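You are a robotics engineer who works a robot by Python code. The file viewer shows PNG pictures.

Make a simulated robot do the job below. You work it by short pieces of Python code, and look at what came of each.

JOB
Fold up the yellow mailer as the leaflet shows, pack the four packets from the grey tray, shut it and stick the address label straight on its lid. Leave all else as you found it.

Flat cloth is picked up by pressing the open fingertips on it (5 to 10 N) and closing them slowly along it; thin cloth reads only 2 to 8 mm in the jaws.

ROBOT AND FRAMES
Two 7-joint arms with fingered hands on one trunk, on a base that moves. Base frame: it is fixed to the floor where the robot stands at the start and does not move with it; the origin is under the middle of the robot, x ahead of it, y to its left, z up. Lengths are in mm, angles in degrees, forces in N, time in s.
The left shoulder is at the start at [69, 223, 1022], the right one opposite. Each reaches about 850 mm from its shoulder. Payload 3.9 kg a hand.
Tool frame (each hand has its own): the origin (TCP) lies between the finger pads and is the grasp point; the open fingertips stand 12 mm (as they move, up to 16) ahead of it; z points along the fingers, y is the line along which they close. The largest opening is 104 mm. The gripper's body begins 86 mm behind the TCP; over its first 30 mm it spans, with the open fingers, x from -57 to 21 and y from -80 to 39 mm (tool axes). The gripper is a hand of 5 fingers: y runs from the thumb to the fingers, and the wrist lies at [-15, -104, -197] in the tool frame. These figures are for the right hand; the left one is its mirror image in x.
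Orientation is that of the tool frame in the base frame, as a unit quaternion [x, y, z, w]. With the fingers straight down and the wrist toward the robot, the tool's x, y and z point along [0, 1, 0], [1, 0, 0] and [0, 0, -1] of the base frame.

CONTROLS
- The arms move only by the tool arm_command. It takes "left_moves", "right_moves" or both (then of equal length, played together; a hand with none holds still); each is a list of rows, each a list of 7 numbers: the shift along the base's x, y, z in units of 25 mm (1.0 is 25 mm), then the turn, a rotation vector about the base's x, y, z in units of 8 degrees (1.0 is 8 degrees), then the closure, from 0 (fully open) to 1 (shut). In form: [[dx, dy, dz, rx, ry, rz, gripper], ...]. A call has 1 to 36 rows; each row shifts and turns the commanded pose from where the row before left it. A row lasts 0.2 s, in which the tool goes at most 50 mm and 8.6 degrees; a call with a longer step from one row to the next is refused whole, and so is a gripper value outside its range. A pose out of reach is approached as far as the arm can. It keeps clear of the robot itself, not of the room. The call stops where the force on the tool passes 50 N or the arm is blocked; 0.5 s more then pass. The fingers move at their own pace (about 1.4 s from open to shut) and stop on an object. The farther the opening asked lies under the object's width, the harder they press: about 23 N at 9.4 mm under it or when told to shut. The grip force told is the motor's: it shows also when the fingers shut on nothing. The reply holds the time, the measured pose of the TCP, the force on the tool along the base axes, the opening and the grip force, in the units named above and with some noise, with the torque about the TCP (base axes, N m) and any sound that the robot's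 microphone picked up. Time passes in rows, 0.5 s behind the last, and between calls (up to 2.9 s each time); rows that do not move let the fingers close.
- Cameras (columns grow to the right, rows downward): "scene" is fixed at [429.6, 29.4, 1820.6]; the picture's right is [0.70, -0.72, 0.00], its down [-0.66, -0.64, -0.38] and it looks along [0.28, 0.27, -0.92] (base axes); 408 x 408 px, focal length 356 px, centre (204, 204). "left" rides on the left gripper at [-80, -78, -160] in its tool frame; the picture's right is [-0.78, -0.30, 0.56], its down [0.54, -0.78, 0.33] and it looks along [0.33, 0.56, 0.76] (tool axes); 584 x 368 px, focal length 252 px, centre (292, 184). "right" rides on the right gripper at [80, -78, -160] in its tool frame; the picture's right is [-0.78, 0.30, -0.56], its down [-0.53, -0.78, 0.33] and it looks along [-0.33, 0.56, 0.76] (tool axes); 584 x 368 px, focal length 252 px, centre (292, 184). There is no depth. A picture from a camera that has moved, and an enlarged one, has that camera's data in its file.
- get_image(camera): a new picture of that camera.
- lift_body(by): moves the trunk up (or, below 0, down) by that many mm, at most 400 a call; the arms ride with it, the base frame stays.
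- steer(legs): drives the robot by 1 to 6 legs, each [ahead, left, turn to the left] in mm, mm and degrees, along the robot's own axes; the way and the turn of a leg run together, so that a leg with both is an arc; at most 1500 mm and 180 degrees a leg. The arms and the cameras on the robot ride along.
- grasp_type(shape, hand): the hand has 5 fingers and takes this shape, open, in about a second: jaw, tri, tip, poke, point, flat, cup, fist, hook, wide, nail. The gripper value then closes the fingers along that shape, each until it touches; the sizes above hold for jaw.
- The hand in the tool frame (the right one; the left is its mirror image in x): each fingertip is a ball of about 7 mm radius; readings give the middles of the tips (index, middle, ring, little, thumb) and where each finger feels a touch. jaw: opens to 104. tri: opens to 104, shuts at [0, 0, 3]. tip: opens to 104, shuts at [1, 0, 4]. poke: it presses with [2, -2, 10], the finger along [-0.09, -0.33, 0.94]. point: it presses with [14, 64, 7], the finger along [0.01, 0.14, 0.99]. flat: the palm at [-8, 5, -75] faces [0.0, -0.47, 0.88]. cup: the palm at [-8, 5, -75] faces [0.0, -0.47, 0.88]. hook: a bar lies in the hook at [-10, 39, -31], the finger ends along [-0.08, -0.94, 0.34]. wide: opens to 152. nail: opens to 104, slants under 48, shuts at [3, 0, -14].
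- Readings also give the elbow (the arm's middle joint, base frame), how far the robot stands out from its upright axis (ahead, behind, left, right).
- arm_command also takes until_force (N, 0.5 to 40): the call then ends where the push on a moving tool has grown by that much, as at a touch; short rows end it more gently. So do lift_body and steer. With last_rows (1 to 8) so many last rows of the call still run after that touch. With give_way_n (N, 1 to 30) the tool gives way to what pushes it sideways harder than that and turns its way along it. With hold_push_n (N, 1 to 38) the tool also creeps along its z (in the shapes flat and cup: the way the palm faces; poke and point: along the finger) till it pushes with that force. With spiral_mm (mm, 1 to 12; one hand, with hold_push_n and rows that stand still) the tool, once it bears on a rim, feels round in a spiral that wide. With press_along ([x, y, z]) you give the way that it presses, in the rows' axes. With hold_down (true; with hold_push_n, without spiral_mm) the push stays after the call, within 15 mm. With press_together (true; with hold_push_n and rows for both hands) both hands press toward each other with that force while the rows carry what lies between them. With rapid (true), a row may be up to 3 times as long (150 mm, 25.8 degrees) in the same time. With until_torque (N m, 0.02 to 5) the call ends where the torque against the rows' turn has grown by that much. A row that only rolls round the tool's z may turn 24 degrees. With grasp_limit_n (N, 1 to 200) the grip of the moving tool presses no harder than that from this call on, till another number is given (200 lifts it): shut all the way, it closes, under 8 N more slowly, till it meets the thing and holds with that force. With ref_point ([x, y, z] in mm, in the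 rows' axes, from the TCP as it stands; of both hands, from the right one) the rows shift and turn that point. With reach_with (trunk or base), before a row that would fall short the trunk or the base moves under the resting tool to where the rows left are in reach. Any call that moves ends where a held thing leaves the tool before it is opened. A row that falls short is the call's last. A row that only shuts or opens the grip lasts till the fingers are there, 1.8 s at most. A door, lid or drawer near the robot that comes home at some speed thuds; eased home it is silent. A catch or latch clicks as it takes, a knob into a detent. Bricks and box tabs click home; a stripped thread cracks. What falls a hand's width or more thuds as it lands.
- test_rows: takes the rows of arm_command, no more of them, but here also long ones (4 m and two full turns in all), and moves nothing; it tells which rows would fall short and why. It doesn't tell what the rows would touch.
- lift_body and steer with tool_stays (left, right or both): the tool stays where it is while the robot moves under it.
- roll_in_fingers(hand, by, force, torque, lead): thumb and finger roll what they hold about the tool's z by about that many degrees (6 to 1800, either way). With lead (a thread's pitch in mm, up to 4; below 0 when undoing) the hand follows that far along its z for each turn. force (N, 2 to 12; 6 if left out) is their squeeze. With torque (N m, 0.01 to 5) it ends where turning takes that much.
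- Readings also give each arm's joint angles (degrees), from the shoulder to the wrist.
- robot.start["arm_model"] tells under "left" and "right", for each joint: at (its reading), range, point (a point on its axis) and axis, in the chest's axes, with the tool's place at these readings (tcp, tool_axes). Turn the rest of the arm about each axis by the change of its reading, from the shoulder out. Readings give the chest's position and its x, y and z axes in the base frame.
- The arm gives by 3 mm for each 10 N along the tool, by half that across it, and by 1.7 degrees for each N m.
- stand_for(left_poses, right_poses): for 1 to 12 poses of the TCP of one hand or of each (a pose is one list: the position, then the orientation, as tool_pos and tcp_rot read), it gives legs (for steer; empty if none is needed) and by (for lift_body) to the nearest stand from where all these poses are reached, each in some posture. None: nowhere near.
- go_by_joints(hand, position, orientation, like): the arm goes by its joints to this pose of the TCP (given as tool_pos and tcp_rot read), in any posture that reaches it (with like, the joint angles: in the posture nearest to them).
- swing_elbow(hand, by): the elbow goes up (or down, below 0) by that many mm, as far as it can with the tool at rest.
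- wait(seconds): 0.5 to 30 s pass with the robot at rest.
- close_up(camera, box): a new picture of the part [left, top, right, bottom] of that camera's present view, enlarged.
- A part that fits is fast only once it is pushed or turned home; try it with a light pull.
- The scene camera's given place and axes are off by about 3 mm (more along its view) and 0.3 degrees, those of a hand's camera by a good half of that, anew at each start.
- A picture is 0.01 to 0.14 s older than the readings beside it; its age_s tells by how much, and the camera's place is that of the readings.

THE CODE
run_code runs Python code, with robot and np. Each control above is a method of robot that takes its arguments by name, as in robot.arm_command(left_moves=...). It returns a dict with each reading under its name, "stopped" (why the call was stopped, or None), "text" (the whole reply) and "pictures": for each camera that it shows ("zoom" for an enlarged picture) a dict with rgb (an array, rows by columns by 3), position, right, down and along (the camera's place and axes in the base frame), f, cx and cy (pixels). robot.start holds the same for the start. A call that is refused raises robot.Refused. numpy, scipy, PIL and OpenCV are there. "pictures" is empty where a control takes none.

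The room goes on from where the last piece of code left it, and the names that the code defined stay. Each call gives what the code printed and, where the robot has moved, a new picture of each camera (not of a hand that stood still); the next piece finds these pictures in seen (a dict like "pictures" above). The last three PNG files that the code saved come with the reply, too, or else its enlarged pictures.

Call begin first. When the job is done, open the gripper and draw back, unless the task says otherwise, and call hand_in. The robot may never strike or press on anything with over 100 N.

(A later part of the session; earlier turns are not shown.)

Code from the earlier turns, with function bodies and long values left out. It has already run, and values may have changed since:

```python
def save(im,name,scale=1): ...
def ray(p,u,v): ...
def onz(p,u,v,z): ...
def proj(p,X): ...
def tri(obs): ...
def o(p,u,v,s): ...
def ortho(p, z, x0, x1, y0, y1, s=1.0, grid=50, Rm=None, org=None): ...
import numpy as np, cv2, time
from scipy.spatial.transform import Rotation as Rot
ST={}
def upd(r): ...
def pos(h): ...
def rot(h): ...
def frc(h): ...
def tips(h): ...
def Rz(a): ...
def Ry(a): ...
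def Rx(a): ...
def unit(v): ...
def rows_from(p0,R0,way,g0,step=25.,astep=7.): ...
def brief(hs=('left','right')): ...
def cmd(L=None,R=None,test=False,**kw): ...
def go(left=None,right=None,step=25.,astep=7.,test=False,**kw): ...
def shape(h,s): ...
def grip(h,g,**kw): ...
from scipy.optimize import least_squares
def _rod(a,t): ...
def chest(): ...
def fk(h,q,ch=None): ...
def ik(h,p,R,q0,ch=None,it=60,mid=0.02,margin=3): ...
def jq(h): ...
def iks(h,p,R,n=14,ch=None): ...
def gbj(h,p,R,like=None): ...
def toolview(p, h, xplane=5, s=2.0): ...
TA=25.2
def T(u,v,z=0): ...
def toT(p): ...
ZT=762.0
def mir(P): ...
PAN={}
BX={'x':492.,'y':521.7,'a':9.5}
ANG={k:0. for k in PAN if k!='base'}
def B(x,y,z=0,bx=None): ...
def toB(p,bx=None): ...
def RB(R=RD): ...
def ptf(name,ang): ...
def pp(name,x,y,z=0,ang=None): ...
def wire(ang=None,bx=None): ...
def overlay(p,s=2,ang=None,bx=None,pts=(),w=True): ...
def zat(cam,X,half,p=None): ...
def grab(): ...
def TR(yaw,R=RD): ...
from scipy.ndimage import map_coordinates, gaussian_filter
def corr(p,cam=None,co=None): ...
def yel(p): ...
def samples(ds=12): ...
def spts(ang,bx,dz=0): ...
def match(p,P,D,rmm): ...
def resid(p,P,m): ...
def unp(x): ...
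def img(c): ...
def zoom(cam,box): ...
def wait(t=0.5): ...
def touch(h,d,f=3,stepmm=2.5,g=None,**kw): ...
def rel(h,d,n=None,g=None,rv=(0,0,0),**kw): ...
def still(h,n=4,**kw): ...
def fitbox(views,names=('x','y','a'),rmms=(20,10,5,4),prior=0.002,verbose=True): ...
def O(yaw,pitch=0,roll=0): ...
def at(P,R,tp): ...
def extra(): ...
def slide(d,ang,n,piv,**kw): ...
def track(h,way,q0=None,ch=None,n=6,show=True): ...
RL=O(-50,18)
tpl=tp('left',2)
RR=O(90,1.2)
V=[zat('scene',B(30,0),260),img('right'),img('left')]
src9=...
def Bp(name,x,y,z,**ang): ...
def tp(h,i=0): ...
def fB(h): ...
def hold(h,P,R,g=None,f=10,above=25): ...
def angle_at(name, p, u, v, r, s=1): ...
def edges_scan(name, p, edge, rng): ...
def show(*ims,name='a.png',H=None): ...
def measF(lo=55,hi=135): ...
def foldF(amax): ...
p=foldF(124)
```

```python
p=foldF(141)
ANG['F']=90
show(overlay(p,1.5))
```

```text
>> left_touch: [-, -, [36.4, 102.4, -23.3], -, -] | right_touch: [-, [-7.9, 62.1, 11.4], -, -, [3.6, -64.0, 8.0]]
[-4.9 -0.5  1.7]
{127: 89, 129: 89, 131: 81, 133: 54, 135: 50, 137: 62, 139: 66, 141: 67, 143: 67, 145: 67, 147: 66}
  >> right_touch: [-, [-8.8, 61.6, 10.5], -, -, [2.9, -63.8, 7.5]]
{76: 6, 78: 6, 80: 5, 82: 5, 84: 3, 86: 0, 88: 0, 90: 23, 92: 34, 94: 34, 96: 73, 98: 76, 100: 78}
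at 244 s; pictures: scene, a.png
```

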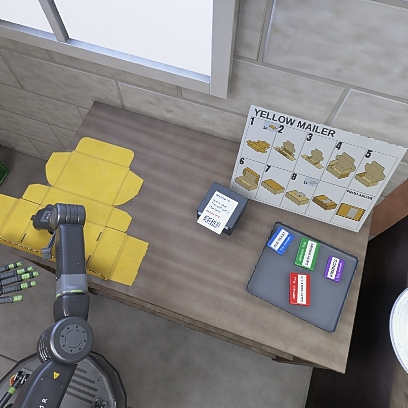

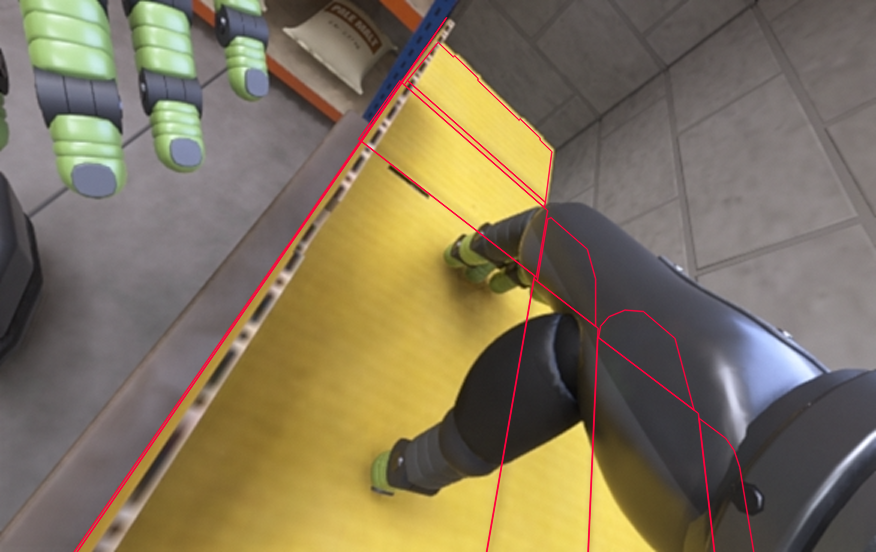

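```python
ANG['F']=92
go(left=[(at(B(-130,60,170),RL,tpl),RL,0),(at(B(-20,150,200),O(-55,15),tpl),O(-55,15),0)],right=[(pos('right')+[0,0,130],None,0)])
def drive(u,v,hd,**kw):
    x,y,h=ST['robot x, y, heading']; d=Rz(-h).apply(T(u,v)-[x,y,0]); legs=[]
    if np.hypot(d[0],d[1])>5: legs.append([float(d[0]),float(d[1]),0])
    if abs(TA+hd-h)>1: legs.append([0,0,float(TA+hd-h)])
    r=upd(robot.steer(legs=legs,**kw)); extra()
    if r['stopped']: print('STOPPED',r['stopped'])
    x,y,h=ST['robot x, y, heading']; print('robot at',toT([x,y,0])[:2],round(h-TA,1))
drive(-355,-80,-8,tool_stays='both'); brief()
tpi=tp('left',0)
for yaw,pit in((-60,25),(-70,25),(-80,25)):
    RL=O(yaw,pit); print(yaw,pit,RB(Rot.identity()).inv().apply(RL.apply(np.array(ST['left_fingertips'])-tpi)).round(0).tolist())
    way=[(at(B(200,230,100),RL,tpi),RL,0),(at(B(236,150,-25),RL,tpi),RL,0)]+[(at(Bp('DL',236,145,-10,B=a),RL,tpi),RL,0) for a in(45,90,135)]
    track('left',way)
```

```text
>> cut short: leg 2
robot at [-354.8  -80.5] -5.2
left p [189.8 715.2 915. ] F [-0.1  0.2 -0.6] T [0.0, -0.02, 0.0] w 0.0 gf 0.1 J [ 12  32  10 144  69 -92  -9]
right p [363.7 587.  889.7] F [0.1 1.3 0.5] T [0.01, 0.0, 0.05] w 97.9 gf 0.1 J [ 71  24 -60  92  89 -79 -35]
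-60 25 [[0.0, 0.0, 0.0], [24.0, -0.0, 5.0], [37.0, 19.0, 1.0], [46.0, 51.0, 7.0], [-48.0, 24.0, 9.0]]
   ([42, 37, -13, 64, 93, -68, -68], np.float64(0.0), 913)
   ([49, 17, -7, 32, 83, -63, -92], np.float64(0.0), 903)
   ([40, 32, -17, 75, 85, -62, -56], np.float64(0.0), 895)
   ([26, 49, -16, 107, 88, -55, -36], np.float64(0.0), 918)
   ([-6, 61, -6, 127, 87, -37, -35], np.float64(0.0), 952)
-70 25 [[0.0, 0.0, 0.0], [24.0, -4.0, 5.0], [40.0, 12.0, 1.0], [54.0, 43.0, 7.0], [-43.0, 32.0, 9.0]]
   ([53, 33, -16, 45, 95, -80, -82], np.float64(0.0), 944)
   ([73, 15, -4, 5, 80, -70, -118], np.float64(140.8), 1016)
   ([49, 27, -15, 59, 88, -74, -70], np.float64(6.2), 915)
   ([32, 45, -17, 97, 97, -66, -50], np.float64(0.0), 915)
   ([3, 52, -4, 118, 97, -55, -50], np.float64(0.0), 913)
-80 25 [[0.0, 0.0, 0.0], [23.0, -8.0, 5.0], [42.0, 5.0, 1.0], [60.0, 33.0, 7.0], [-37.0, 39.0, 9.0]]
   ([72, 26, -18, 11, 88, -90, -104], np.float64(5.4), 1017)
   ([167, -20, -38, 5, 42, -79, -169], np.float64(1249.7), 1408)
   ([-63, 144, 93, 5, 128, -112, -156], np.float64(1376.4), 1219)
   ([-63, 144, 87, 5, 126, -112, -169], np.float64(465.8), 1217)
   ([-63, 144, 82, 5, 122, -112, -169], np.float64(523.1), 1215)
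at 255 s; pictures: scene, right, left
```

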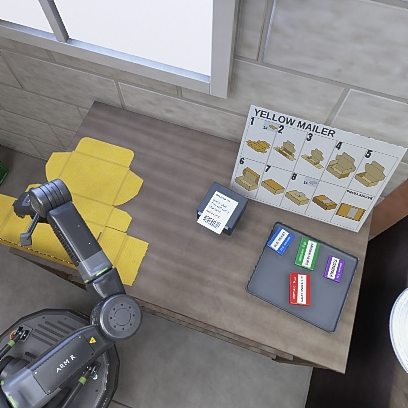

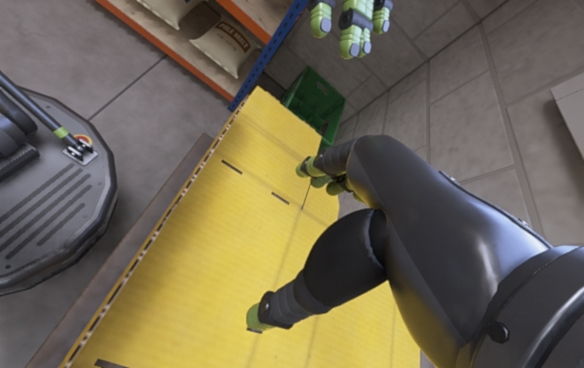

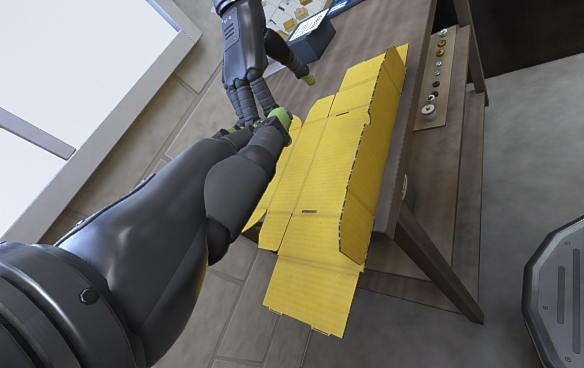

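```python
go(left=[(at(B(80,200,200),O(-70,15),tpl),O(-70,15),0)])
drive(-340,20,-20,tool_stays='both'); brief()
RL=O(-78,25)
way=[(at(B(220,230,100),RL,tpi),RL,0),(at(B(236,150,-25),RL,tpi),RL,0)]+[(at(Bp('DL',236,145,-10,B=a),RL,tpi),RL,0) for a in(45,90,135)]
track('left',way)
track('right',[(B(-25,15,12),O(90,1.2),0),(B(0,-230,12),O(50,1.2),0)])
V=[img('right'),img('left')]
fitbox(V,rmms=(6,4))
show(overlay(V[0],1.5),overlay(V[1],1.5))
```

```text
robot at [-346.2   20.9] -19.8
left p [262.4 827.8 913.3] F [ 0.  -0.6 -0.1] T [0.02, -0.02, -0.05] w 0.0 gf 0.1 J [ 13  37  19 128  78 -91 -23]
right p [363.6 589.  890.7] F [-0.8 -0.1  0.6] T [0.01, 0.0, 0.01] w 97.9 gf 0.1 J [ 73  18 -60  82  95 -85 -51]
   ([39, 41, -7, 61, 97, -78, -75], np.float64(0.0), 919)
   ([47, 23, -3, 32, 85, -72, -96], np.float64(0.0), 903)
   ([36, 37, -11, 75, 92, -70, -63], np.float64(0.0), 897)
   ([19, 51, -7, 108, 95, -60, -43], np.float64(0.0), 916)
   ([-11, 54, 3, 129, 89, -47, -41], np.float64(0.0), 922)
   ([62, 22, -67, 85, 91, -73, -58], np.float64(0.0), 951)
   ([54, 42, -49, 79, 88, -68, -50], np.float64(0.0), 958)
fit {'x': 362.9, 'y': 573.7, 'a': 25.1} [('right', 36, 1.4), ('left', 131, 0.6)]
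at 265 s; pictures: scene, right, left, a.png
```

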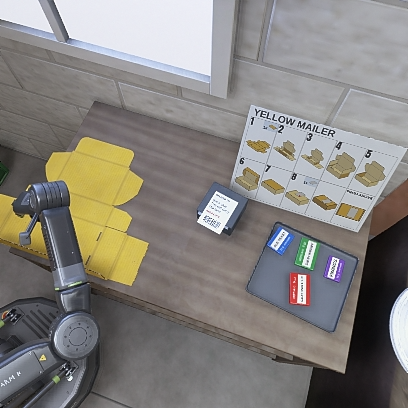

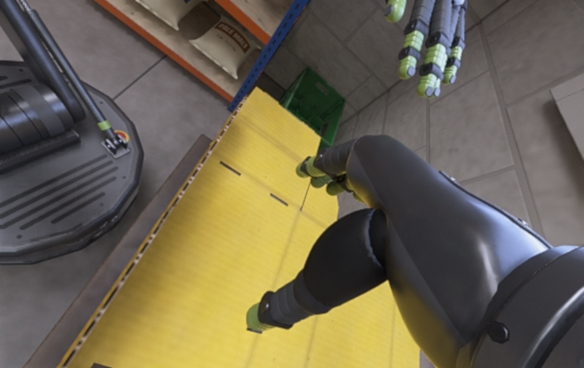

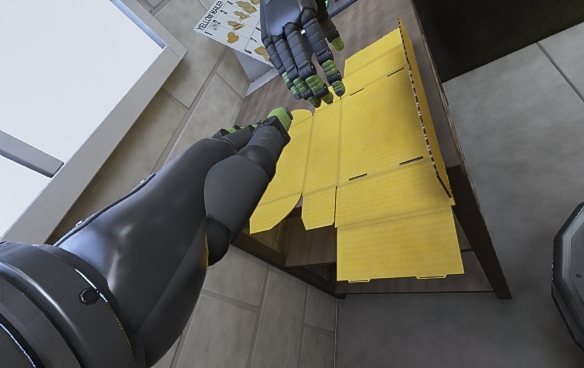

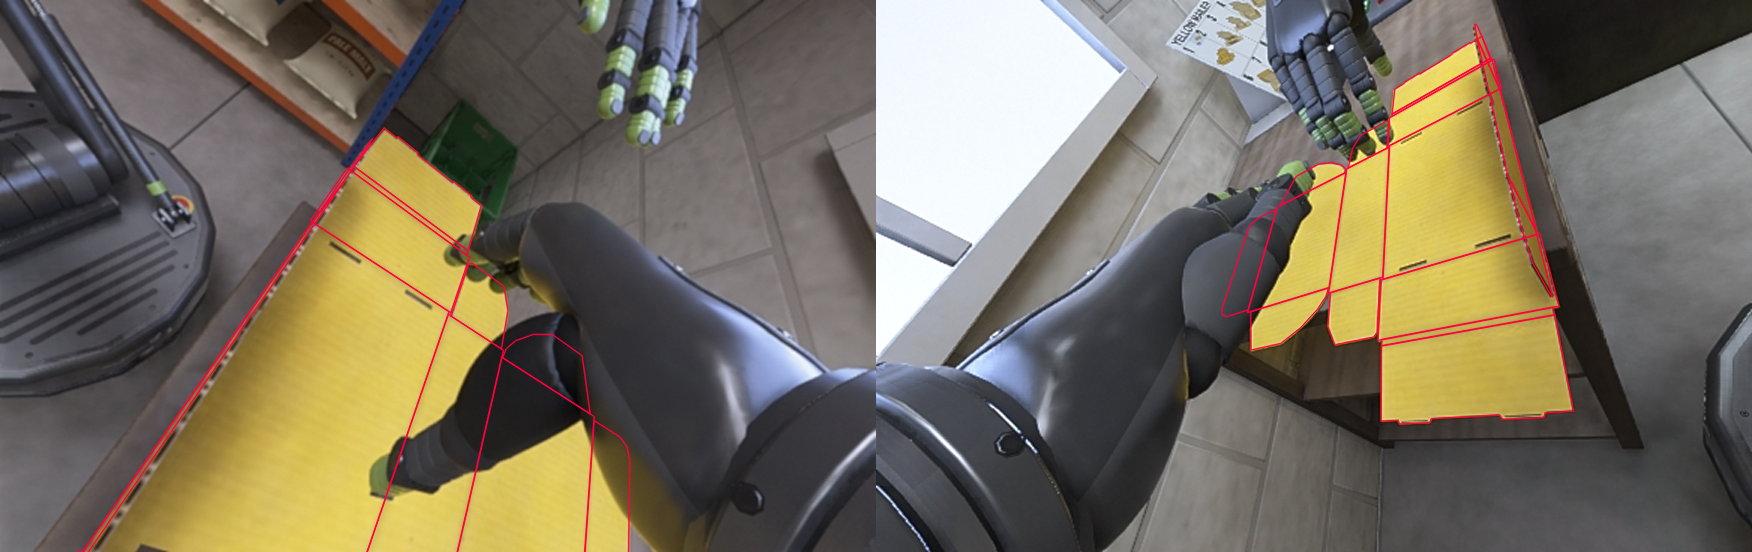

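```python
hold('right',B(-8,20,12),O(90,1.2),0,f=20,above=15)
go(left=[(at(B(225,215,60),RL,tpi),RL,0),(at(B(230,200,-30),RL,tpi),RL,0),(at(B(230,154,-30),RL,tpi),RL,0)],step=15); brief(['left']); print(toB(tips('left')))
def arcB(angs,d=230,y=lambda a:np.interp(a,[0,8,14],[154,154,138])): return [(at(Bp('DL',d,y(a),-10,B=a),RL,tpi),RL,0) for a in angs]
go(left=arcB(np.arange(-5,21,2.5))+[(None,None,None,5)],step=8); print(fB('left'),fB('right'))
go(left=arcB(np.arange(23,46,3))+[(None,None,None,5)],step=10); print(fB('left'),fB('right'),toB(pos('right')))
ANG['B']=45
V=[zat('scene',B(90,0),260),img('right'),img('left')]
fitbox(V,('B','lid','DL'))
show(overlay(V[0],1.5),overlay(V[2],1.5))
```

```text
>> right_touch: [-, [-8.2, 61.5, 11.6], -, -, [-0.1, -60.6, 9.2]]
STOPPED stopped in row 8 (right hand): the force on the tool changed by as much as was asked; the commanded pose now lies on the row's line, as far along as the tool got
  >> right_touch: [-, [-8.7, 62.0, 11.4], -, -, [2.2, -65.8, 6.5]]
right p [347.6 589.7 772.3] F [ 1.4 -5.2 19.9] T [0.03, -0.06, 0.14] w 95.1 gf 0.0 J [ 61  18 -63  80  88 -76 -60]
  >> right_touch: [-, [-7.5, 62.4, 11.5], -, -, [3.2, -64.8, 7.1]]
left p [470.4 875.1 672.6] F [ 0.4  0.6 -0.5] T [-0.01, -0.03, 0.02] w 0.0 gf 0.1 J [ 46  22   2  33  79 -74 -96]
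[[230.8 150.9 -33.7]
 [254.5 143.8 -26.9]
 [272.7 158.  -32.2]
 [290.5 186.3 -25.1]
 [193.4 188.6 -22.9]]
  >> left_touch: [-, [6.6, 83.9, -52.5], -, -, -] | right_touch: [-, [-7.6, 62.2, 10.3], -, -, [3.6, -64.7, 7.5]]
[ 0.7 -0.3 -2.2] [-2.8 -3.1 20.4]
  >> left_touch: [[-18.2, 84.1, -44.6], -, -, -, -] | right_touch: [-, [-7.8, 62.2, 11.2], -, -, [2.9, -64.0, 6.3]]
[ 1.8  1.3 -0.9] [-3.1 -2.3 20.5] [-7.  21.4 10.6]
fit {'B': 36.5, 'lid': 9.6, 'DL': 20.5} [('scene', 107, 1.0), ('right', 78, 0.3), ('left', 82, 0.6)]
at 287 s; pictures: scene, right, left, a.png
```

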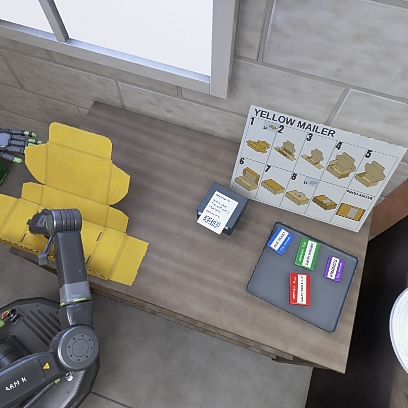

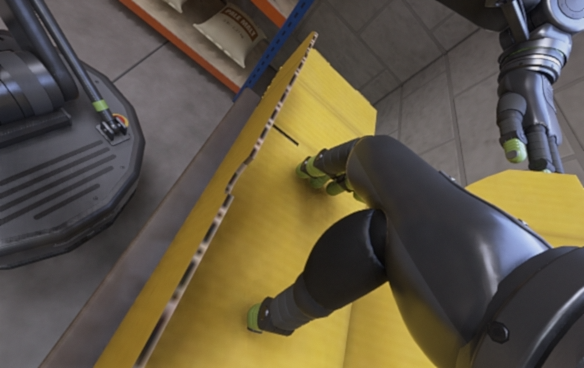

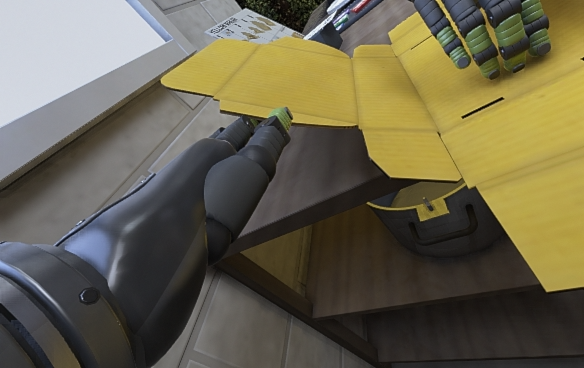

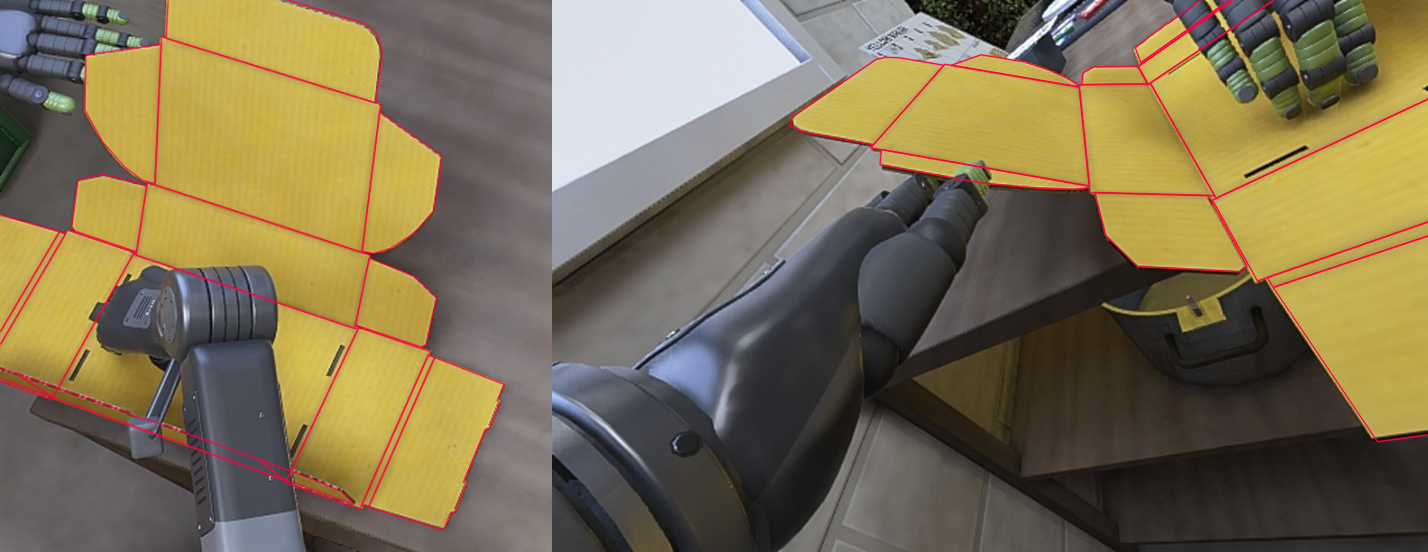

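```python
go(left=arcB(np.arange(49,92,3),y=lambda a:132)+[(None,None,None,5)],step=10); print(fB('left'),fB('right'),toB(pos('right')))
ANG['B']=83
V=[zat('scene',B(90,0,80),260),img('left')]
fitbox(V,('B','lid','DL'))
i1=overlay(V[1],1.5)
go(left=arcB([80,70,60,50,42],y=lambda a:132)+[(at(Bp('DL',215,200,-10,B=42),RL,tpi),RL,0)],step=12)
ANG.update(B=55,lid=3,DL=8)
V=[zat('scene',B(90,0,80),260),img('left')]
fitbox(V,('x','y','a','B','lid','DL'))
show(i1,overlay(V[1],1.5))
```

```text
>> left_touch: [[-17.6, 95.7, -24.7], -, -, -, -] | right_touch: [-, [-8.1, 62.5, 11.1], -, -, [3.2, -64.6, 6.8]]
[ 1.7  0.4 -0.2] [-2.3 -3.  19.6] [-7.  21.4 10.7]
fit {'B': 79.3, 'lid': 25.5, 'DL': 25.8} [('scene', 125, 0.5), ('left', 55, 1.1)]
  >> right_touch: [-, [-8.7, 61.8, 9.9], -, -, [2.8, -63.9, 8.0]]
fit {'x': 363.3, 'y': 573.8, 'a': 25.2, 'B': 61.3, 'lid': -2.4, 'DL': 9.0} [('scene', 114, 0.7), ('left', 101, 0.9)]
at 300 s; pictures: scene, left, a.png
```

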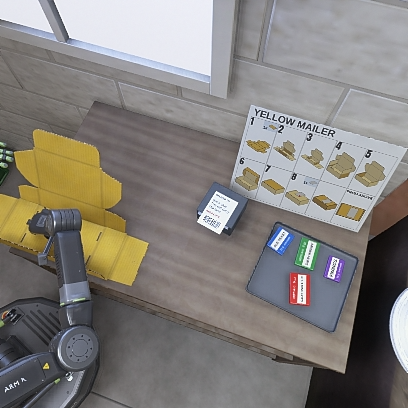

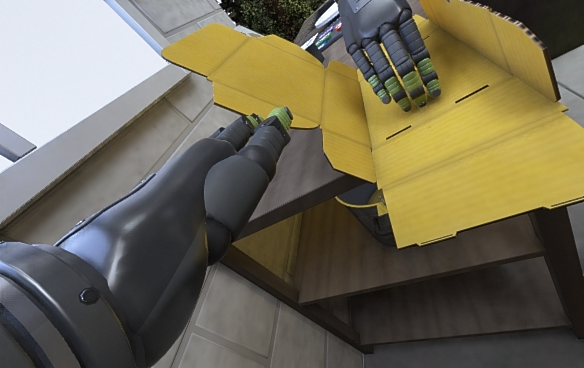

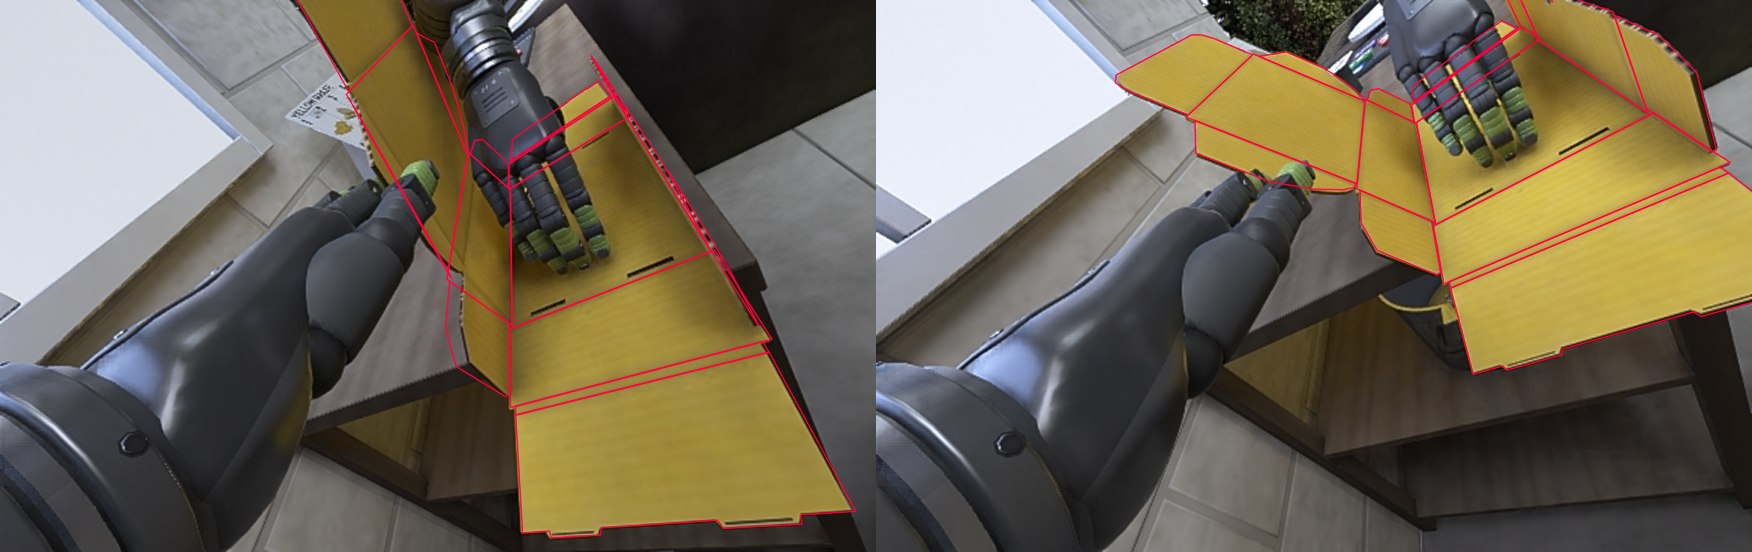

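```python
rel('right',[0,0,95])
RR=O(22,1.5)
go(right=[(B(-10,-130,110),O(60,1),0),(B(-3,-232,110),RR,0)])
hold('right',B(-3,-232,12),RR,0,f=22,above=15); print(toB(tips('right')))
RL=O(-90,25); tpt=tp('left',4)
print(RB(Rot.identity()).inv().apply(RL.apply(np.array(ST['left_fingertips'])-tpt)).round(0).tolist())
def arcB2(angs,d=205,y=60): return [(at(Bp('lid',d,y,-10,B=a,lid=0),RL,tpt),RL,0) for a in angs]
way=arcB2([47],y=215)+arcB2([47])
go(left=way,test=True); track('left',way+arcB2([90,135]))
```

```text
>> right_touch: [-, -, -, -, [-0.4, -59.9, 8.0]]
STOPPED stopped in row 8 (right hand): the force on the tool changed by as much as was asked; the commanded pose now lies on the row's line, as far along as the tool got
  >> right_touch: [-, [-8.6, 61.0, 12.6], -, -, [2.0, -66.5, 5.6]]
right p [462.9 366.  773. ] F [-3.1 -0.3 22.7] T [-0.26, 0.19, 0.05] w 97.9 gf 0.1 J [ 50  48 -52  93  67 -54  -9]
[[  53.  -204.2   10.7]
 [  60.6 -218.5    9.8]
 [  66.1 -234.2   14.2]
 [  68.8 -249.7   32.9]
 [ -54.8 -252.9    7.3]]
[[28.0, -47.0, -4.0], [50.0, -57.0, -4.0], [72.0, -46.0, -9.0], [94.0, -23.0, -2.0], [0.0, 0.0, 0.0]]
every row is in reach
left fingertips at the last pose, as now bent (base frame): [[539.0, 671.0, 848.0], [564.0, 671.0, 848.0], [579.0, 689.0, 844.0], [590.0, 721.0, 850.0], [494.0, 701.0, 852.0]]
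   ([50, 33, -15, 46, 95, -85, -86], np.float64(0.0), 932)
   ([55, 19, -21, 45, 88, -73, -79], np.float64(0.0), 929)
   ([43, 32, -28, 82, 92, -65, -56], np.float64(0.0), 901)
   ([29, 39, -31, 102, 87, -54, -48], np.float64(0.0), 882)
at 314 s; pictures: scene, right, left
```

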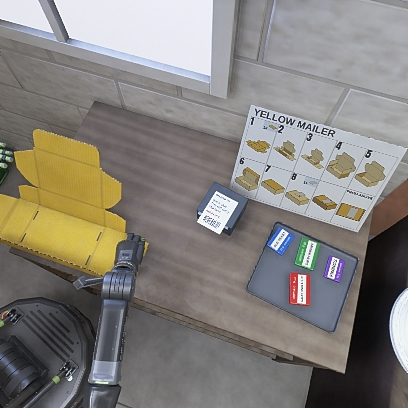

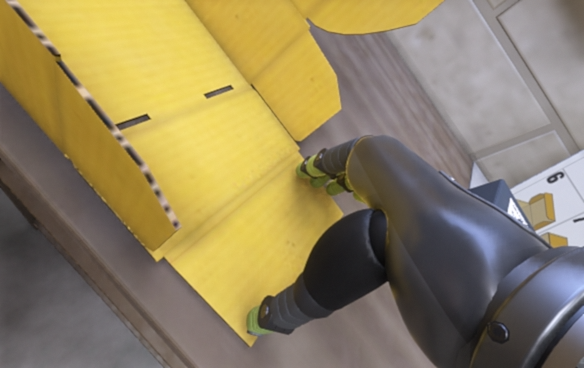

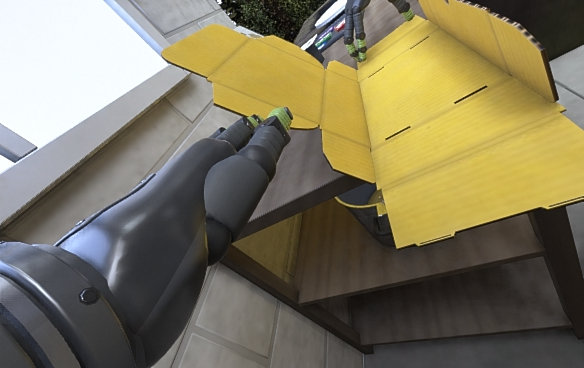

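```python
go(left=way,step=20)
go(left=arcB2(np.arange(52,127,4),d=188)+[(None,None,None,4)],step=10); print(fB('left'),fB('right'),toB(pos('right')))
ANG.update(B=120,lid=12)
V=[zat('scene',B(20,0,80),260),img('left'),img('right')]
fitbox(V,('x','y','a','B','lid','DL'))
show(overlay(V[0],1.5),overlay(V[2],1.5))
```

```text
>> right_touch: [-, [-9.0, 61.6, 10.4], -, -, [2.0, -63.7, 6.8]]
  >> left_touch: [-, -, -, -, [-47.4, 58.8, -40.0]] | right_touch: [-, [-8.1, 61.5, 11.4], -, -, [3.2, -66.6, 6.6]]
[1.5 0.8 1.1] [-1.9 -0.9 20.9] [  -0.4 -230.3    9.6]
fit {'x': 363.1, 'y': 581.6, 'a': 24.7, 'B': 123.3, 'lid': 2.4, 'DL': 0.5} [('scene', 82, 1.7), ('left', 102, 1.0), ('right', 35, 2.4)]
at 324 s; pictures: scene, left, a.png
```

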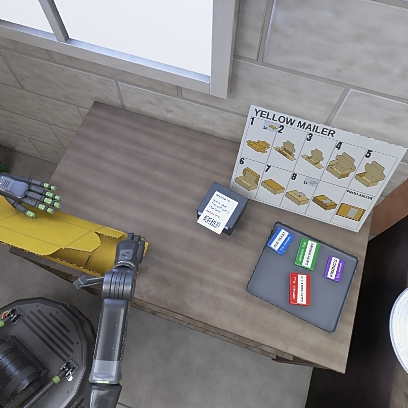

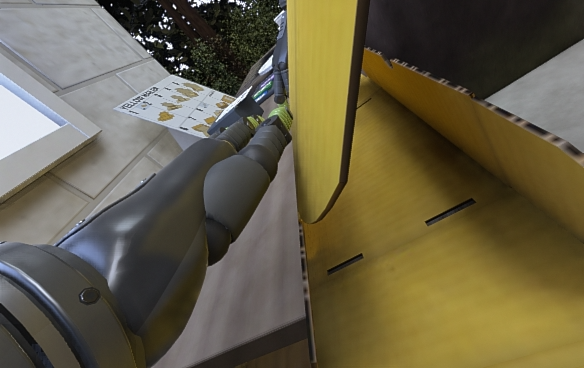

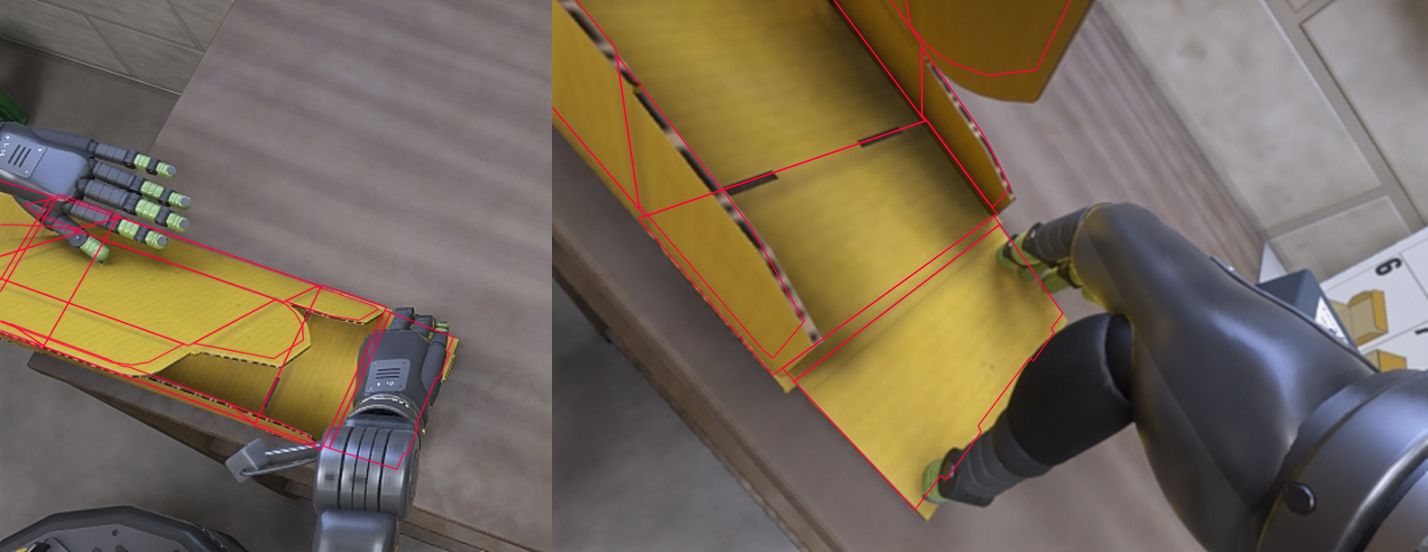

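```python
BX.update(x=363.3,y=573.8,a=25.2)
go(left=arcB2([128,132,136],d=188)+[(None,None,None,3)],step=10); print(fB('left'))
go(left=arcB2(np.arange(130,70,-6),d=188)+arcB2([70],d=188,y=230),step=15)
ANG.update(B=90,lid=0,DL=9)
V=[zat('scene',B(40,0,100),280),img('left'),img('right')]
fitbox(V,('B','lid','DL'),rmms=(10,5,4));fitbox(V,('x','y','a','B','lid','DL','F'),rmms=(4,3))
show(overlay(V[0],1.5),overlay(V[1],1.5))
```

```text
>> left_touch: [-, -, -, -, [-42.0, 55.5, -41.6]] | right_touch: [-, [-7.7, 61.8, 11.2], -, -, [3.5, -66.4, 6.6]]
[ 1.1 -0.3  0.6]
  >> right_touch: [-, [-8.7, 61.1, 11.5], -, -, [3.2, -67.3, 5.7]]
fit {'B': 88.1, 'lid': 10.9, 'DL': -3.0} [('scene', 88, 1.7), ('left', 159, 1.9), ('right', 42, 1.6)]
fit {'x': 363.8, 'y': 577.2, 'a': 25.1, 'B': 89.8, 'lid': 9.0, 'DL': -2.8, 'F': 627.7} [('scene', 124, 1.3), ('left', 167, 0.9), ('right', 46, 1.3)]
at 334 s; pictures: scene, left, a.png
```

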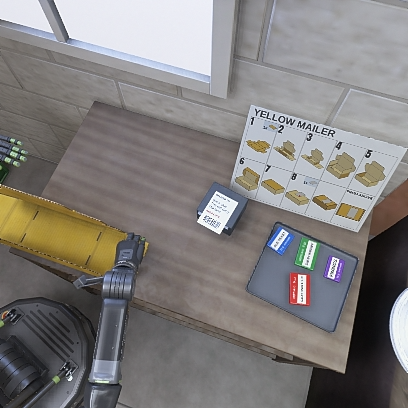

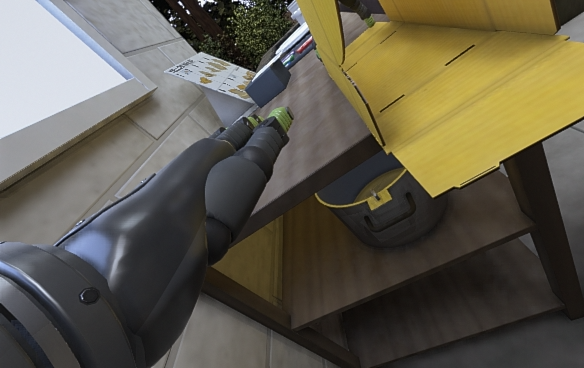

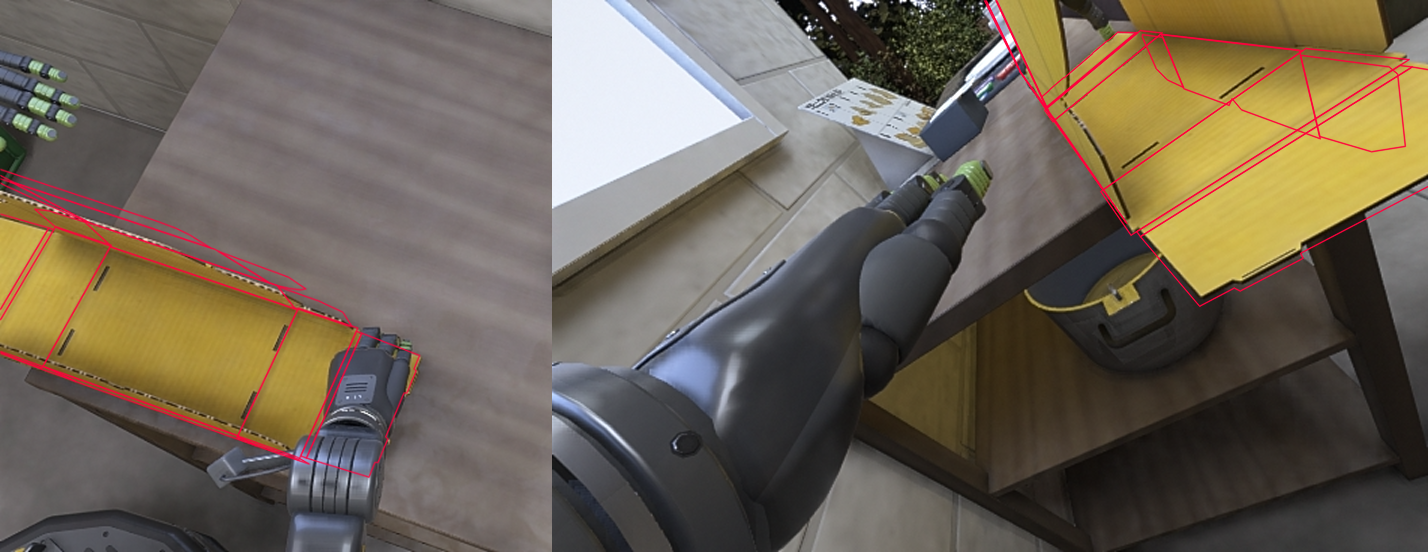

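```python
src10=r'''
from matplotlib.path import Path as _P
'''
try:
    exec(src10); HAVE_MPL=True
except Exception as e:
    HAVE_MPL=False; print(e)
src10=r'''
def ptf(name,ang):
    if name=='base': return np.eye(3),np.array([0,0,-0.5])
    par,hp,d,_=PAN[name]; R,t=ptf(par,ang)
    ax=np.cross([d[0],d[1],0],[0,0,1.]); Ri=_rod(ax,np.radians(ang[name])); h=np.array([hp[0],hp[1],0.])
    return R@Ri,t+R@(h-Ri@h)
def inpoly(P,Q):
    x,y=Q[:,0],Q[:,1];ins=np.zeros(len(Q),bool)
    for a,b in zip(P,np.roll(P,-1,0)):
        if a[1]==b[1]: continue
        ins^=((a[1]>y)!=(b[1]>y))&(x<(b[0]-a[0])*(y-a[1])/(b[1]-a[1])+a[0])
    return ins
PP={n:np.array(PAN[n][3],float) for n in PAN}
def _mk():
    S=samples(8);N=[];P=[];D=[];Ow=[];Fr=[]
    for n,p,d in S:
        o=np.array([d[1],-d[0]])
        if inpoly(PP[n],(p+o*0.5)[None])[0]: o=-o
        fr=not any(inpoly(PP[m],(p+o*0.6)[None])[0] for m in PAN if m!=n)
        N.append(n);P.append([*p,0]);D.append([*d,0]);Ow.append([*o,0]);Fr.append(fr)
    return np.array(N),np.array(P),np.array(D),np.array(Ow),np.array(Fr)
QN,QP,QD,QO,QF=_mk(); QI={n:np.where(QN==n)[0] for n in PAN}
def frames(ang,bx):
    Rw=Rz(bx['a']).as_matrix(); o=np.array([bx['x'],bx['y'],ZT]); F={}
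    for n in PAN:
        R,t=ptf(n,ang);F[n]=(Rw@R,Rw@t+o)
    return F
def qpts(F):
    P=np.zeros_like(QP);D=P.copy();Ow=P.copy();Nn=P.copy()
    for n,(R,t) in F.items():
        i=QI[n];P[i]=QP[i]@R.T+t;D[i]=QD[i]@R.T;Ow[i]=QO[i]@R.T;Nn[i]=R[:,2]
    return P,D,Ow,Nn
def cast(F,o,dirs):
    best=np.full(len(dirs),np.inf)
    for n,(R,t) in F.items():
        ol=R.T@(o-t);dl=dirs@R
        with np.errstate(all='ignore'): s=-ol[2]/dl[:,2]
        Q=ol[:2]+dl[:,:2]*s[:,None]
        ok=(s>0)&inpoly(PP[n],Q); best=np.where(ok&(s<best),s,best)
    return best
def visible(p,F):
    P,D,Ow,Nn=qpts(F);o=p['position'];v=P-o;L=np.linalg.norm(v,axis=1);v=v/L[:,None]
    return P,D,Ow,Nn,v,L,(cast(F,o,v)>L-4)&((P-o)@p['along']>30)
def match2(p,F,rmm):
    Y=yel(p);H,W=Y.shape;P,D,Ow,Nn,v,L,vis=visible(p,F);o=p['position']
    side=-np.sign((Nn*v).sum(1)); n3=np.cross(D,v);n3/=np.linalg.norm(n3,axis=1)[:,None]+1e-9
    n3*=np.sign((n3*Ow).sum(1)+1e-9)[:,None]
    def hit(k):
        w=P+n3*k-o; return np.isfinite(cast(F,o,w/np.linalg.norm(w,axis=1)[:,None]))
    ho=hit(3)|hit(7);hi=hit(-3)&hit(-7)
    out=[]
    for i in np.where(vis)[0]:
        if abs(D[i]@v[i])>0.93 or not hi[i]: continue
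        ridge=ho[i]
        if ridge and not(QF[i] and Ow[i]@v[i]<-0.3): continue
        off=0 if ridge else 1.5*side[i]
        X=P[i]+Nn[i]*off;uv=proj(p,X);t=proj(p,X+D[i])-uv;t/=np.linalg.norm(t);n=np.array([-t[1],t[0]])
        if (proj(p,X+n3[i])-uv)@n<0: n=-n
        sc=p['f']/((X-o)@p['along']);r=max(3,rmm*sc)+3+(2*sc if ridge else 0);s=np.arange(-r,r+.01,0.5);q=uv+s[:,None]*n-0.5
        if q.min()<0 or q[:,0].max()>W-1 or q[:,1].max()>H-1: continue
        y=sum(map_coordinates(Y,[q[:,1]+k*t[1],q[:,0]+k*t[0]],order=1,mode='nearest') for k in(-1.5,0,1.5))/3
        a,b=y[:4].mean(),y[-4:].mean()
        if a<35: continue
        if ridge:
            if b<35 or y.min()>0.55*min(a,b): continue
            k=np.where(y<(y.min()+min(a,b))/2)[0]
            if k[-1]-k[0]+1!=len(k) or len(k)*0.5>5*sc+2: continue
            s0=s[k].mean()
        else:
            if b>20: continue
            col=p['rgb'][int(q[-1,1]),int(q[-1,0])].astype(int)
            if col[1]>col[0]+8 and col[1]>col[2]+20: continue
            m=(a+b)/2;k=np.where((y[:-1]-m)*(y[1:]-m)<0)[0]
            if len(k)!=1: continue
            k=k[0];s0=s[k]+0.5*(m-y[k])/(y[k+1]-y[k])
        out.append((i,*(uv+s0*n),*n,1/sc,off))
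    return np.array(out).reshape(-1,7)
def resid2(p,P,Nn,m):
    if len(m)==0: return np.zeros(0)
    i=m[:,0].astype(int)
    return ((proj(p,P[i]+Nn[i]*m[:,6:7])-m[:,1:3])*m[:,3:5]).sum(1)*m[:,5]
def fitbox(views,names=('x','y','a'),rmms=(12,7,4,3),sig=8.,verbose=True):
    x=np.array([BX[n] if n in BX else ANG[n] for n in names],float);x0=x.copy()
    def un(x):
        bx=dict(BX);an=dict(ANG)
        for n,v in zip(names,x): (bx if n in BX else an)[n]=float(v)
        return an,bx
    for rmm in rmms:
        F=frames(*un(x));M=[match2(p,F,rmm) for p in views];c=max(1.5,rmm/3)
        def f(x):
            P,D,Ow,Nn=qpts(frames(*un(x))); r=np.concatenate([resid2(p,P,Nn,m) for p,m in zip(views,M)])
            return np.r_[np.sign(r)*c*np.sqrt(np.log1p((r/c)**2)),(x-x0)/sig]
        s=least_squares(f,x,diff_step=1e-4,x_scale=1.0,method='lm');x=s.x
    an,bx=un(x);BX.update(bx);ANG.update(an)
    if verbose:
        P,D,Ow,Nn=qpts(frames(an,bx)); sd=np.sqrt(np.diag(np.linalg.pinv(s.jac.T@s.jac)))*2
        print('fit',' '.join('%s=%.1f(%.1f)'%(n,v,e) for n,v,e in zip(names,x,sd)),[(p['cam'],len(m),round(float(np.median(np.abs(resid2(p,P,Nn,m)))),1) if len(m) else 0) for p,m in zip(views,M)])
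def overlay(p,s=2,ang=None,bx=None,pts=(),w=True):
    im=cv2.resize(np.ascontiguousarray(p['rgb']),None,fx=s,fy=s,interpolation=cv2.INTER_CUBIC)
    if w:
        P,D,Ow,Nn,v,L,vis=visible(p,frames({**ANG,**(ang or {})},bx or BX))
        for i in np.where(vis)[0]:
            uv=np.round((proj(p,np.array([P[i]-D[i]*2,P[i]+D[i]*2]))*s-0.5)*8)
            if np.abs(uv).max()<1e5: cv2.line(im,tuple(uv[0].astype(int).tolist()),tuple(uv[1].astype(int).tolist()),(255,0,60) if QF[i] else (0,60,255),1,cv2.LINE_AA,3)
    for q in pts:
        u=proj(p,q)*s; cv2.circle(im,(int(u[0]),int(u[1])),3,(0,255,255),1)
    return im
'''
open('lib.py','a').write(src10); exec(src10)
BX.update(x=363.3,y=573.8,a=25.2); ANG.update(F=92,B=94,lid=5,DL=9)
rel('right',[0,0,60])
go(left=[(at(B(100,280,200),O(-80,10),tpt),O(-80,10),0),(B(-20,300,170),O(-55,15),0)],right=[(B(-30,-300,130),O(55,15),0)])
V=[zat('scene',B(40,0,100),280),img('left'),img('right')]
fitbox(V,('x','y','a','B','lid','DL','F','DR','tuck'))
show(overlay(V[1],1.5),overlay(V[2],1.5));show(overlay(V[0],2),name='b.png')
```

```text
No module named 'matplotlib'
fit x=363.0(0.2) y=574.3(0.3) a=25.4(0.0) B=97.6(0.4) lid=2.3(0.6) DL=9.9(0.8) F=92.4(0.3) DR=2.2(0.7) tuck=1.3(0.8) [('scene', 164, 0.4), ('left', 220, 0.5), ('right', 176, 0.7)]
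at 341 s; pictures: scene, right, left, a.png, b.png
```

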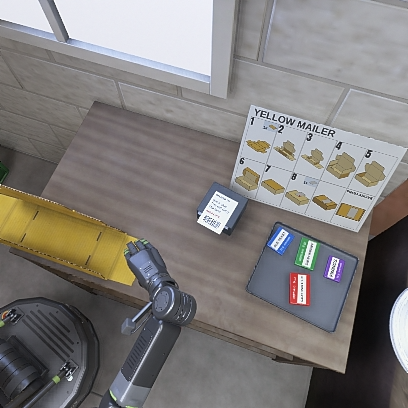

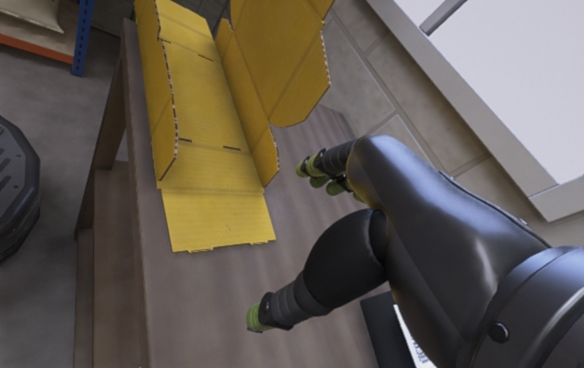

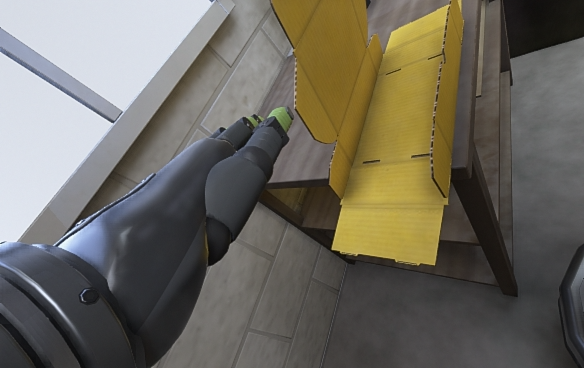

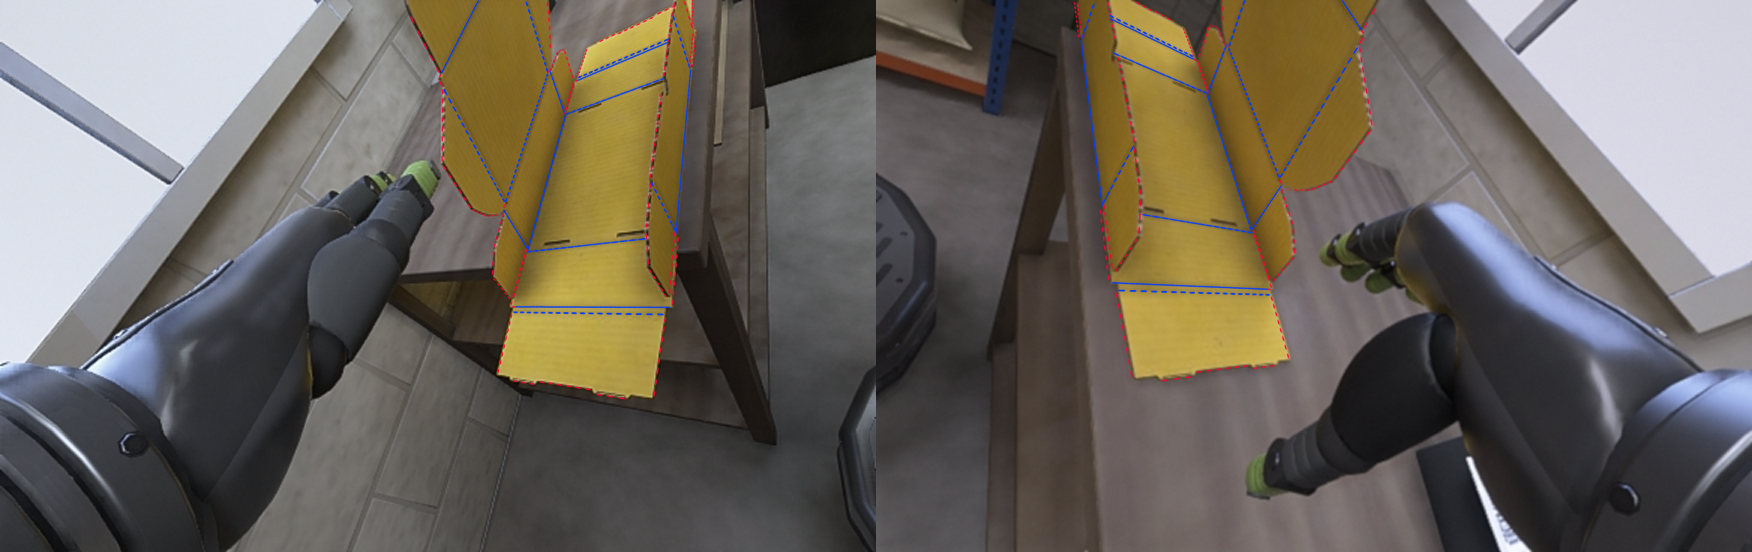

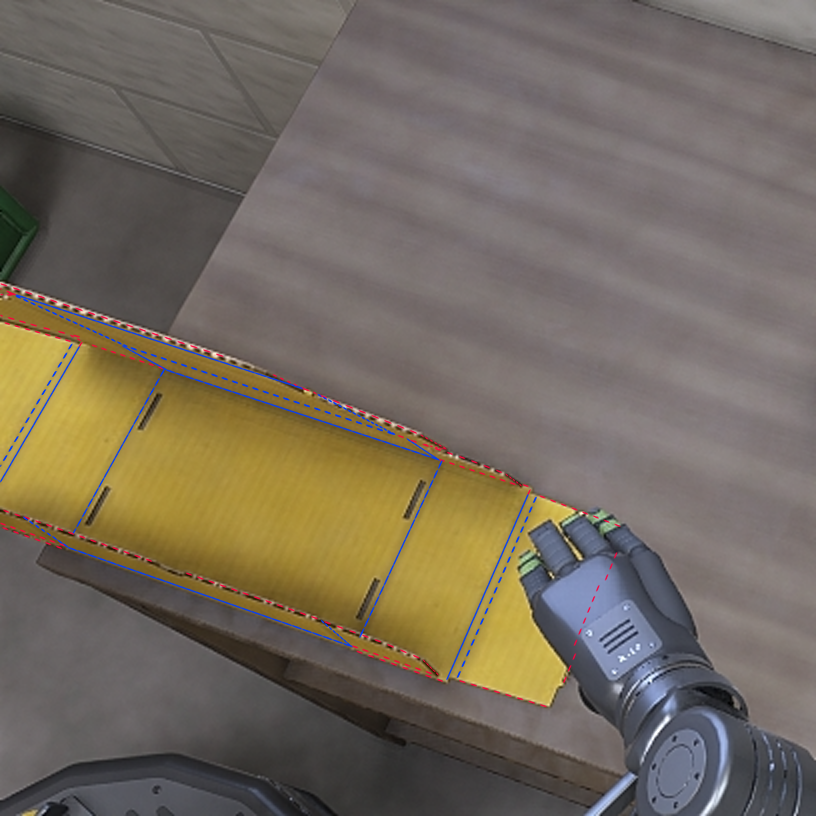

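```python
RR=O(25,1.5)
go(right=[(B(-3,-228,70),RR,0)])
hold('right',B(-3,-228,12),RR,0,f=18,above=15)
RL=O(-50,18); tpl=tp('left',2)
def arcBin(angs,d=205,y=10): return [(at(Bp('lid',d,y,10,B=a,lid=0),RL,tpl),RL,0) for a in angs]
way=[(at(B(-30,150,200),RL,tpl),RL,0),(at(B(0,10,135),RL,tpl),RL,0)]
go(left=way)
def pushback(amin):
    go(left=arcBin(np.linspace(104,amin,10))+[(None,None,None,4)],step=10); print(fB('left'))
    go(left=arcBin(np.linspace(amin,104,5))+[(at(B(-40,130,190),RL,tpl),RL,0)],step=15)
    V=[zat('scene',B(40,0,100),280),img('left'),img('right')]
    fitbox(V,('B','lid'),rmms=(25,12,6,4),sig=20); fitbox(V,('x','y','a','B','lid','DL'),rmms=(4,3))
    show(overlay(V[0],1.5),overlay(V[1],1.5))
ANG.update(B=92,lid=0)
pushback(60)
```

```text
>> right_touch: [-, -, -, -, [-0.2, -60.3, 7.9]]
STOPPED stopped in row 8 (right hand): the force on the tool changed by as much as was asked; the commanded pose now lies on the row's line, as far along as the tool got
  >> right_touch: [-, [-8.4, 61.9, 11.3], -, -, [3.3, -65.9, 6.4]]
right p [457.2 368.1 771.7] F [-3.  -2.9 17.7] T [-0.2, 0.16, 0.05] w 95.1 gf 0.1 J [ 51  48 -53  92  70 -54 -13]
  >> right_touch: [-, [-9.3, 62.7, 11.5], -, -, [2.9, -66.2, 6.8]]
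  >> right_touch: [-, [-8.6, 61.2, 12.4], -, -, [2.4, -64.6, 6.4]]
  >> right_touch: [-, [-7.9, 62.2, 12.2], -, -, [3.3, -66.9, 7.5]]
[0.3 0.7 0.3]
  >> left_touch: [[-18.3, 65.1, -51.9], -, -, -, -] | right_touch: [-, [-9.0, 61.7, 9.8], -, -, [1.9, -61.9, 5.6]]
fit B=106.8(1.7) lid=0.0(40.0) [('scene', 24, 2.8), ('left', 18, 2.3), ('right', 25, 2.0)]
fit x=356.3(0.9) y=577.3(1.1) a=26.5(0.3) B=109.0(2.4) lid=0.0(16.0) DL=9.9(16.0) [('scene', 25, 2.7), ('left', 17, 1.5), ('right', 25, 1.2)]
at 362 s; pictures: scene, right, left, a.png
```

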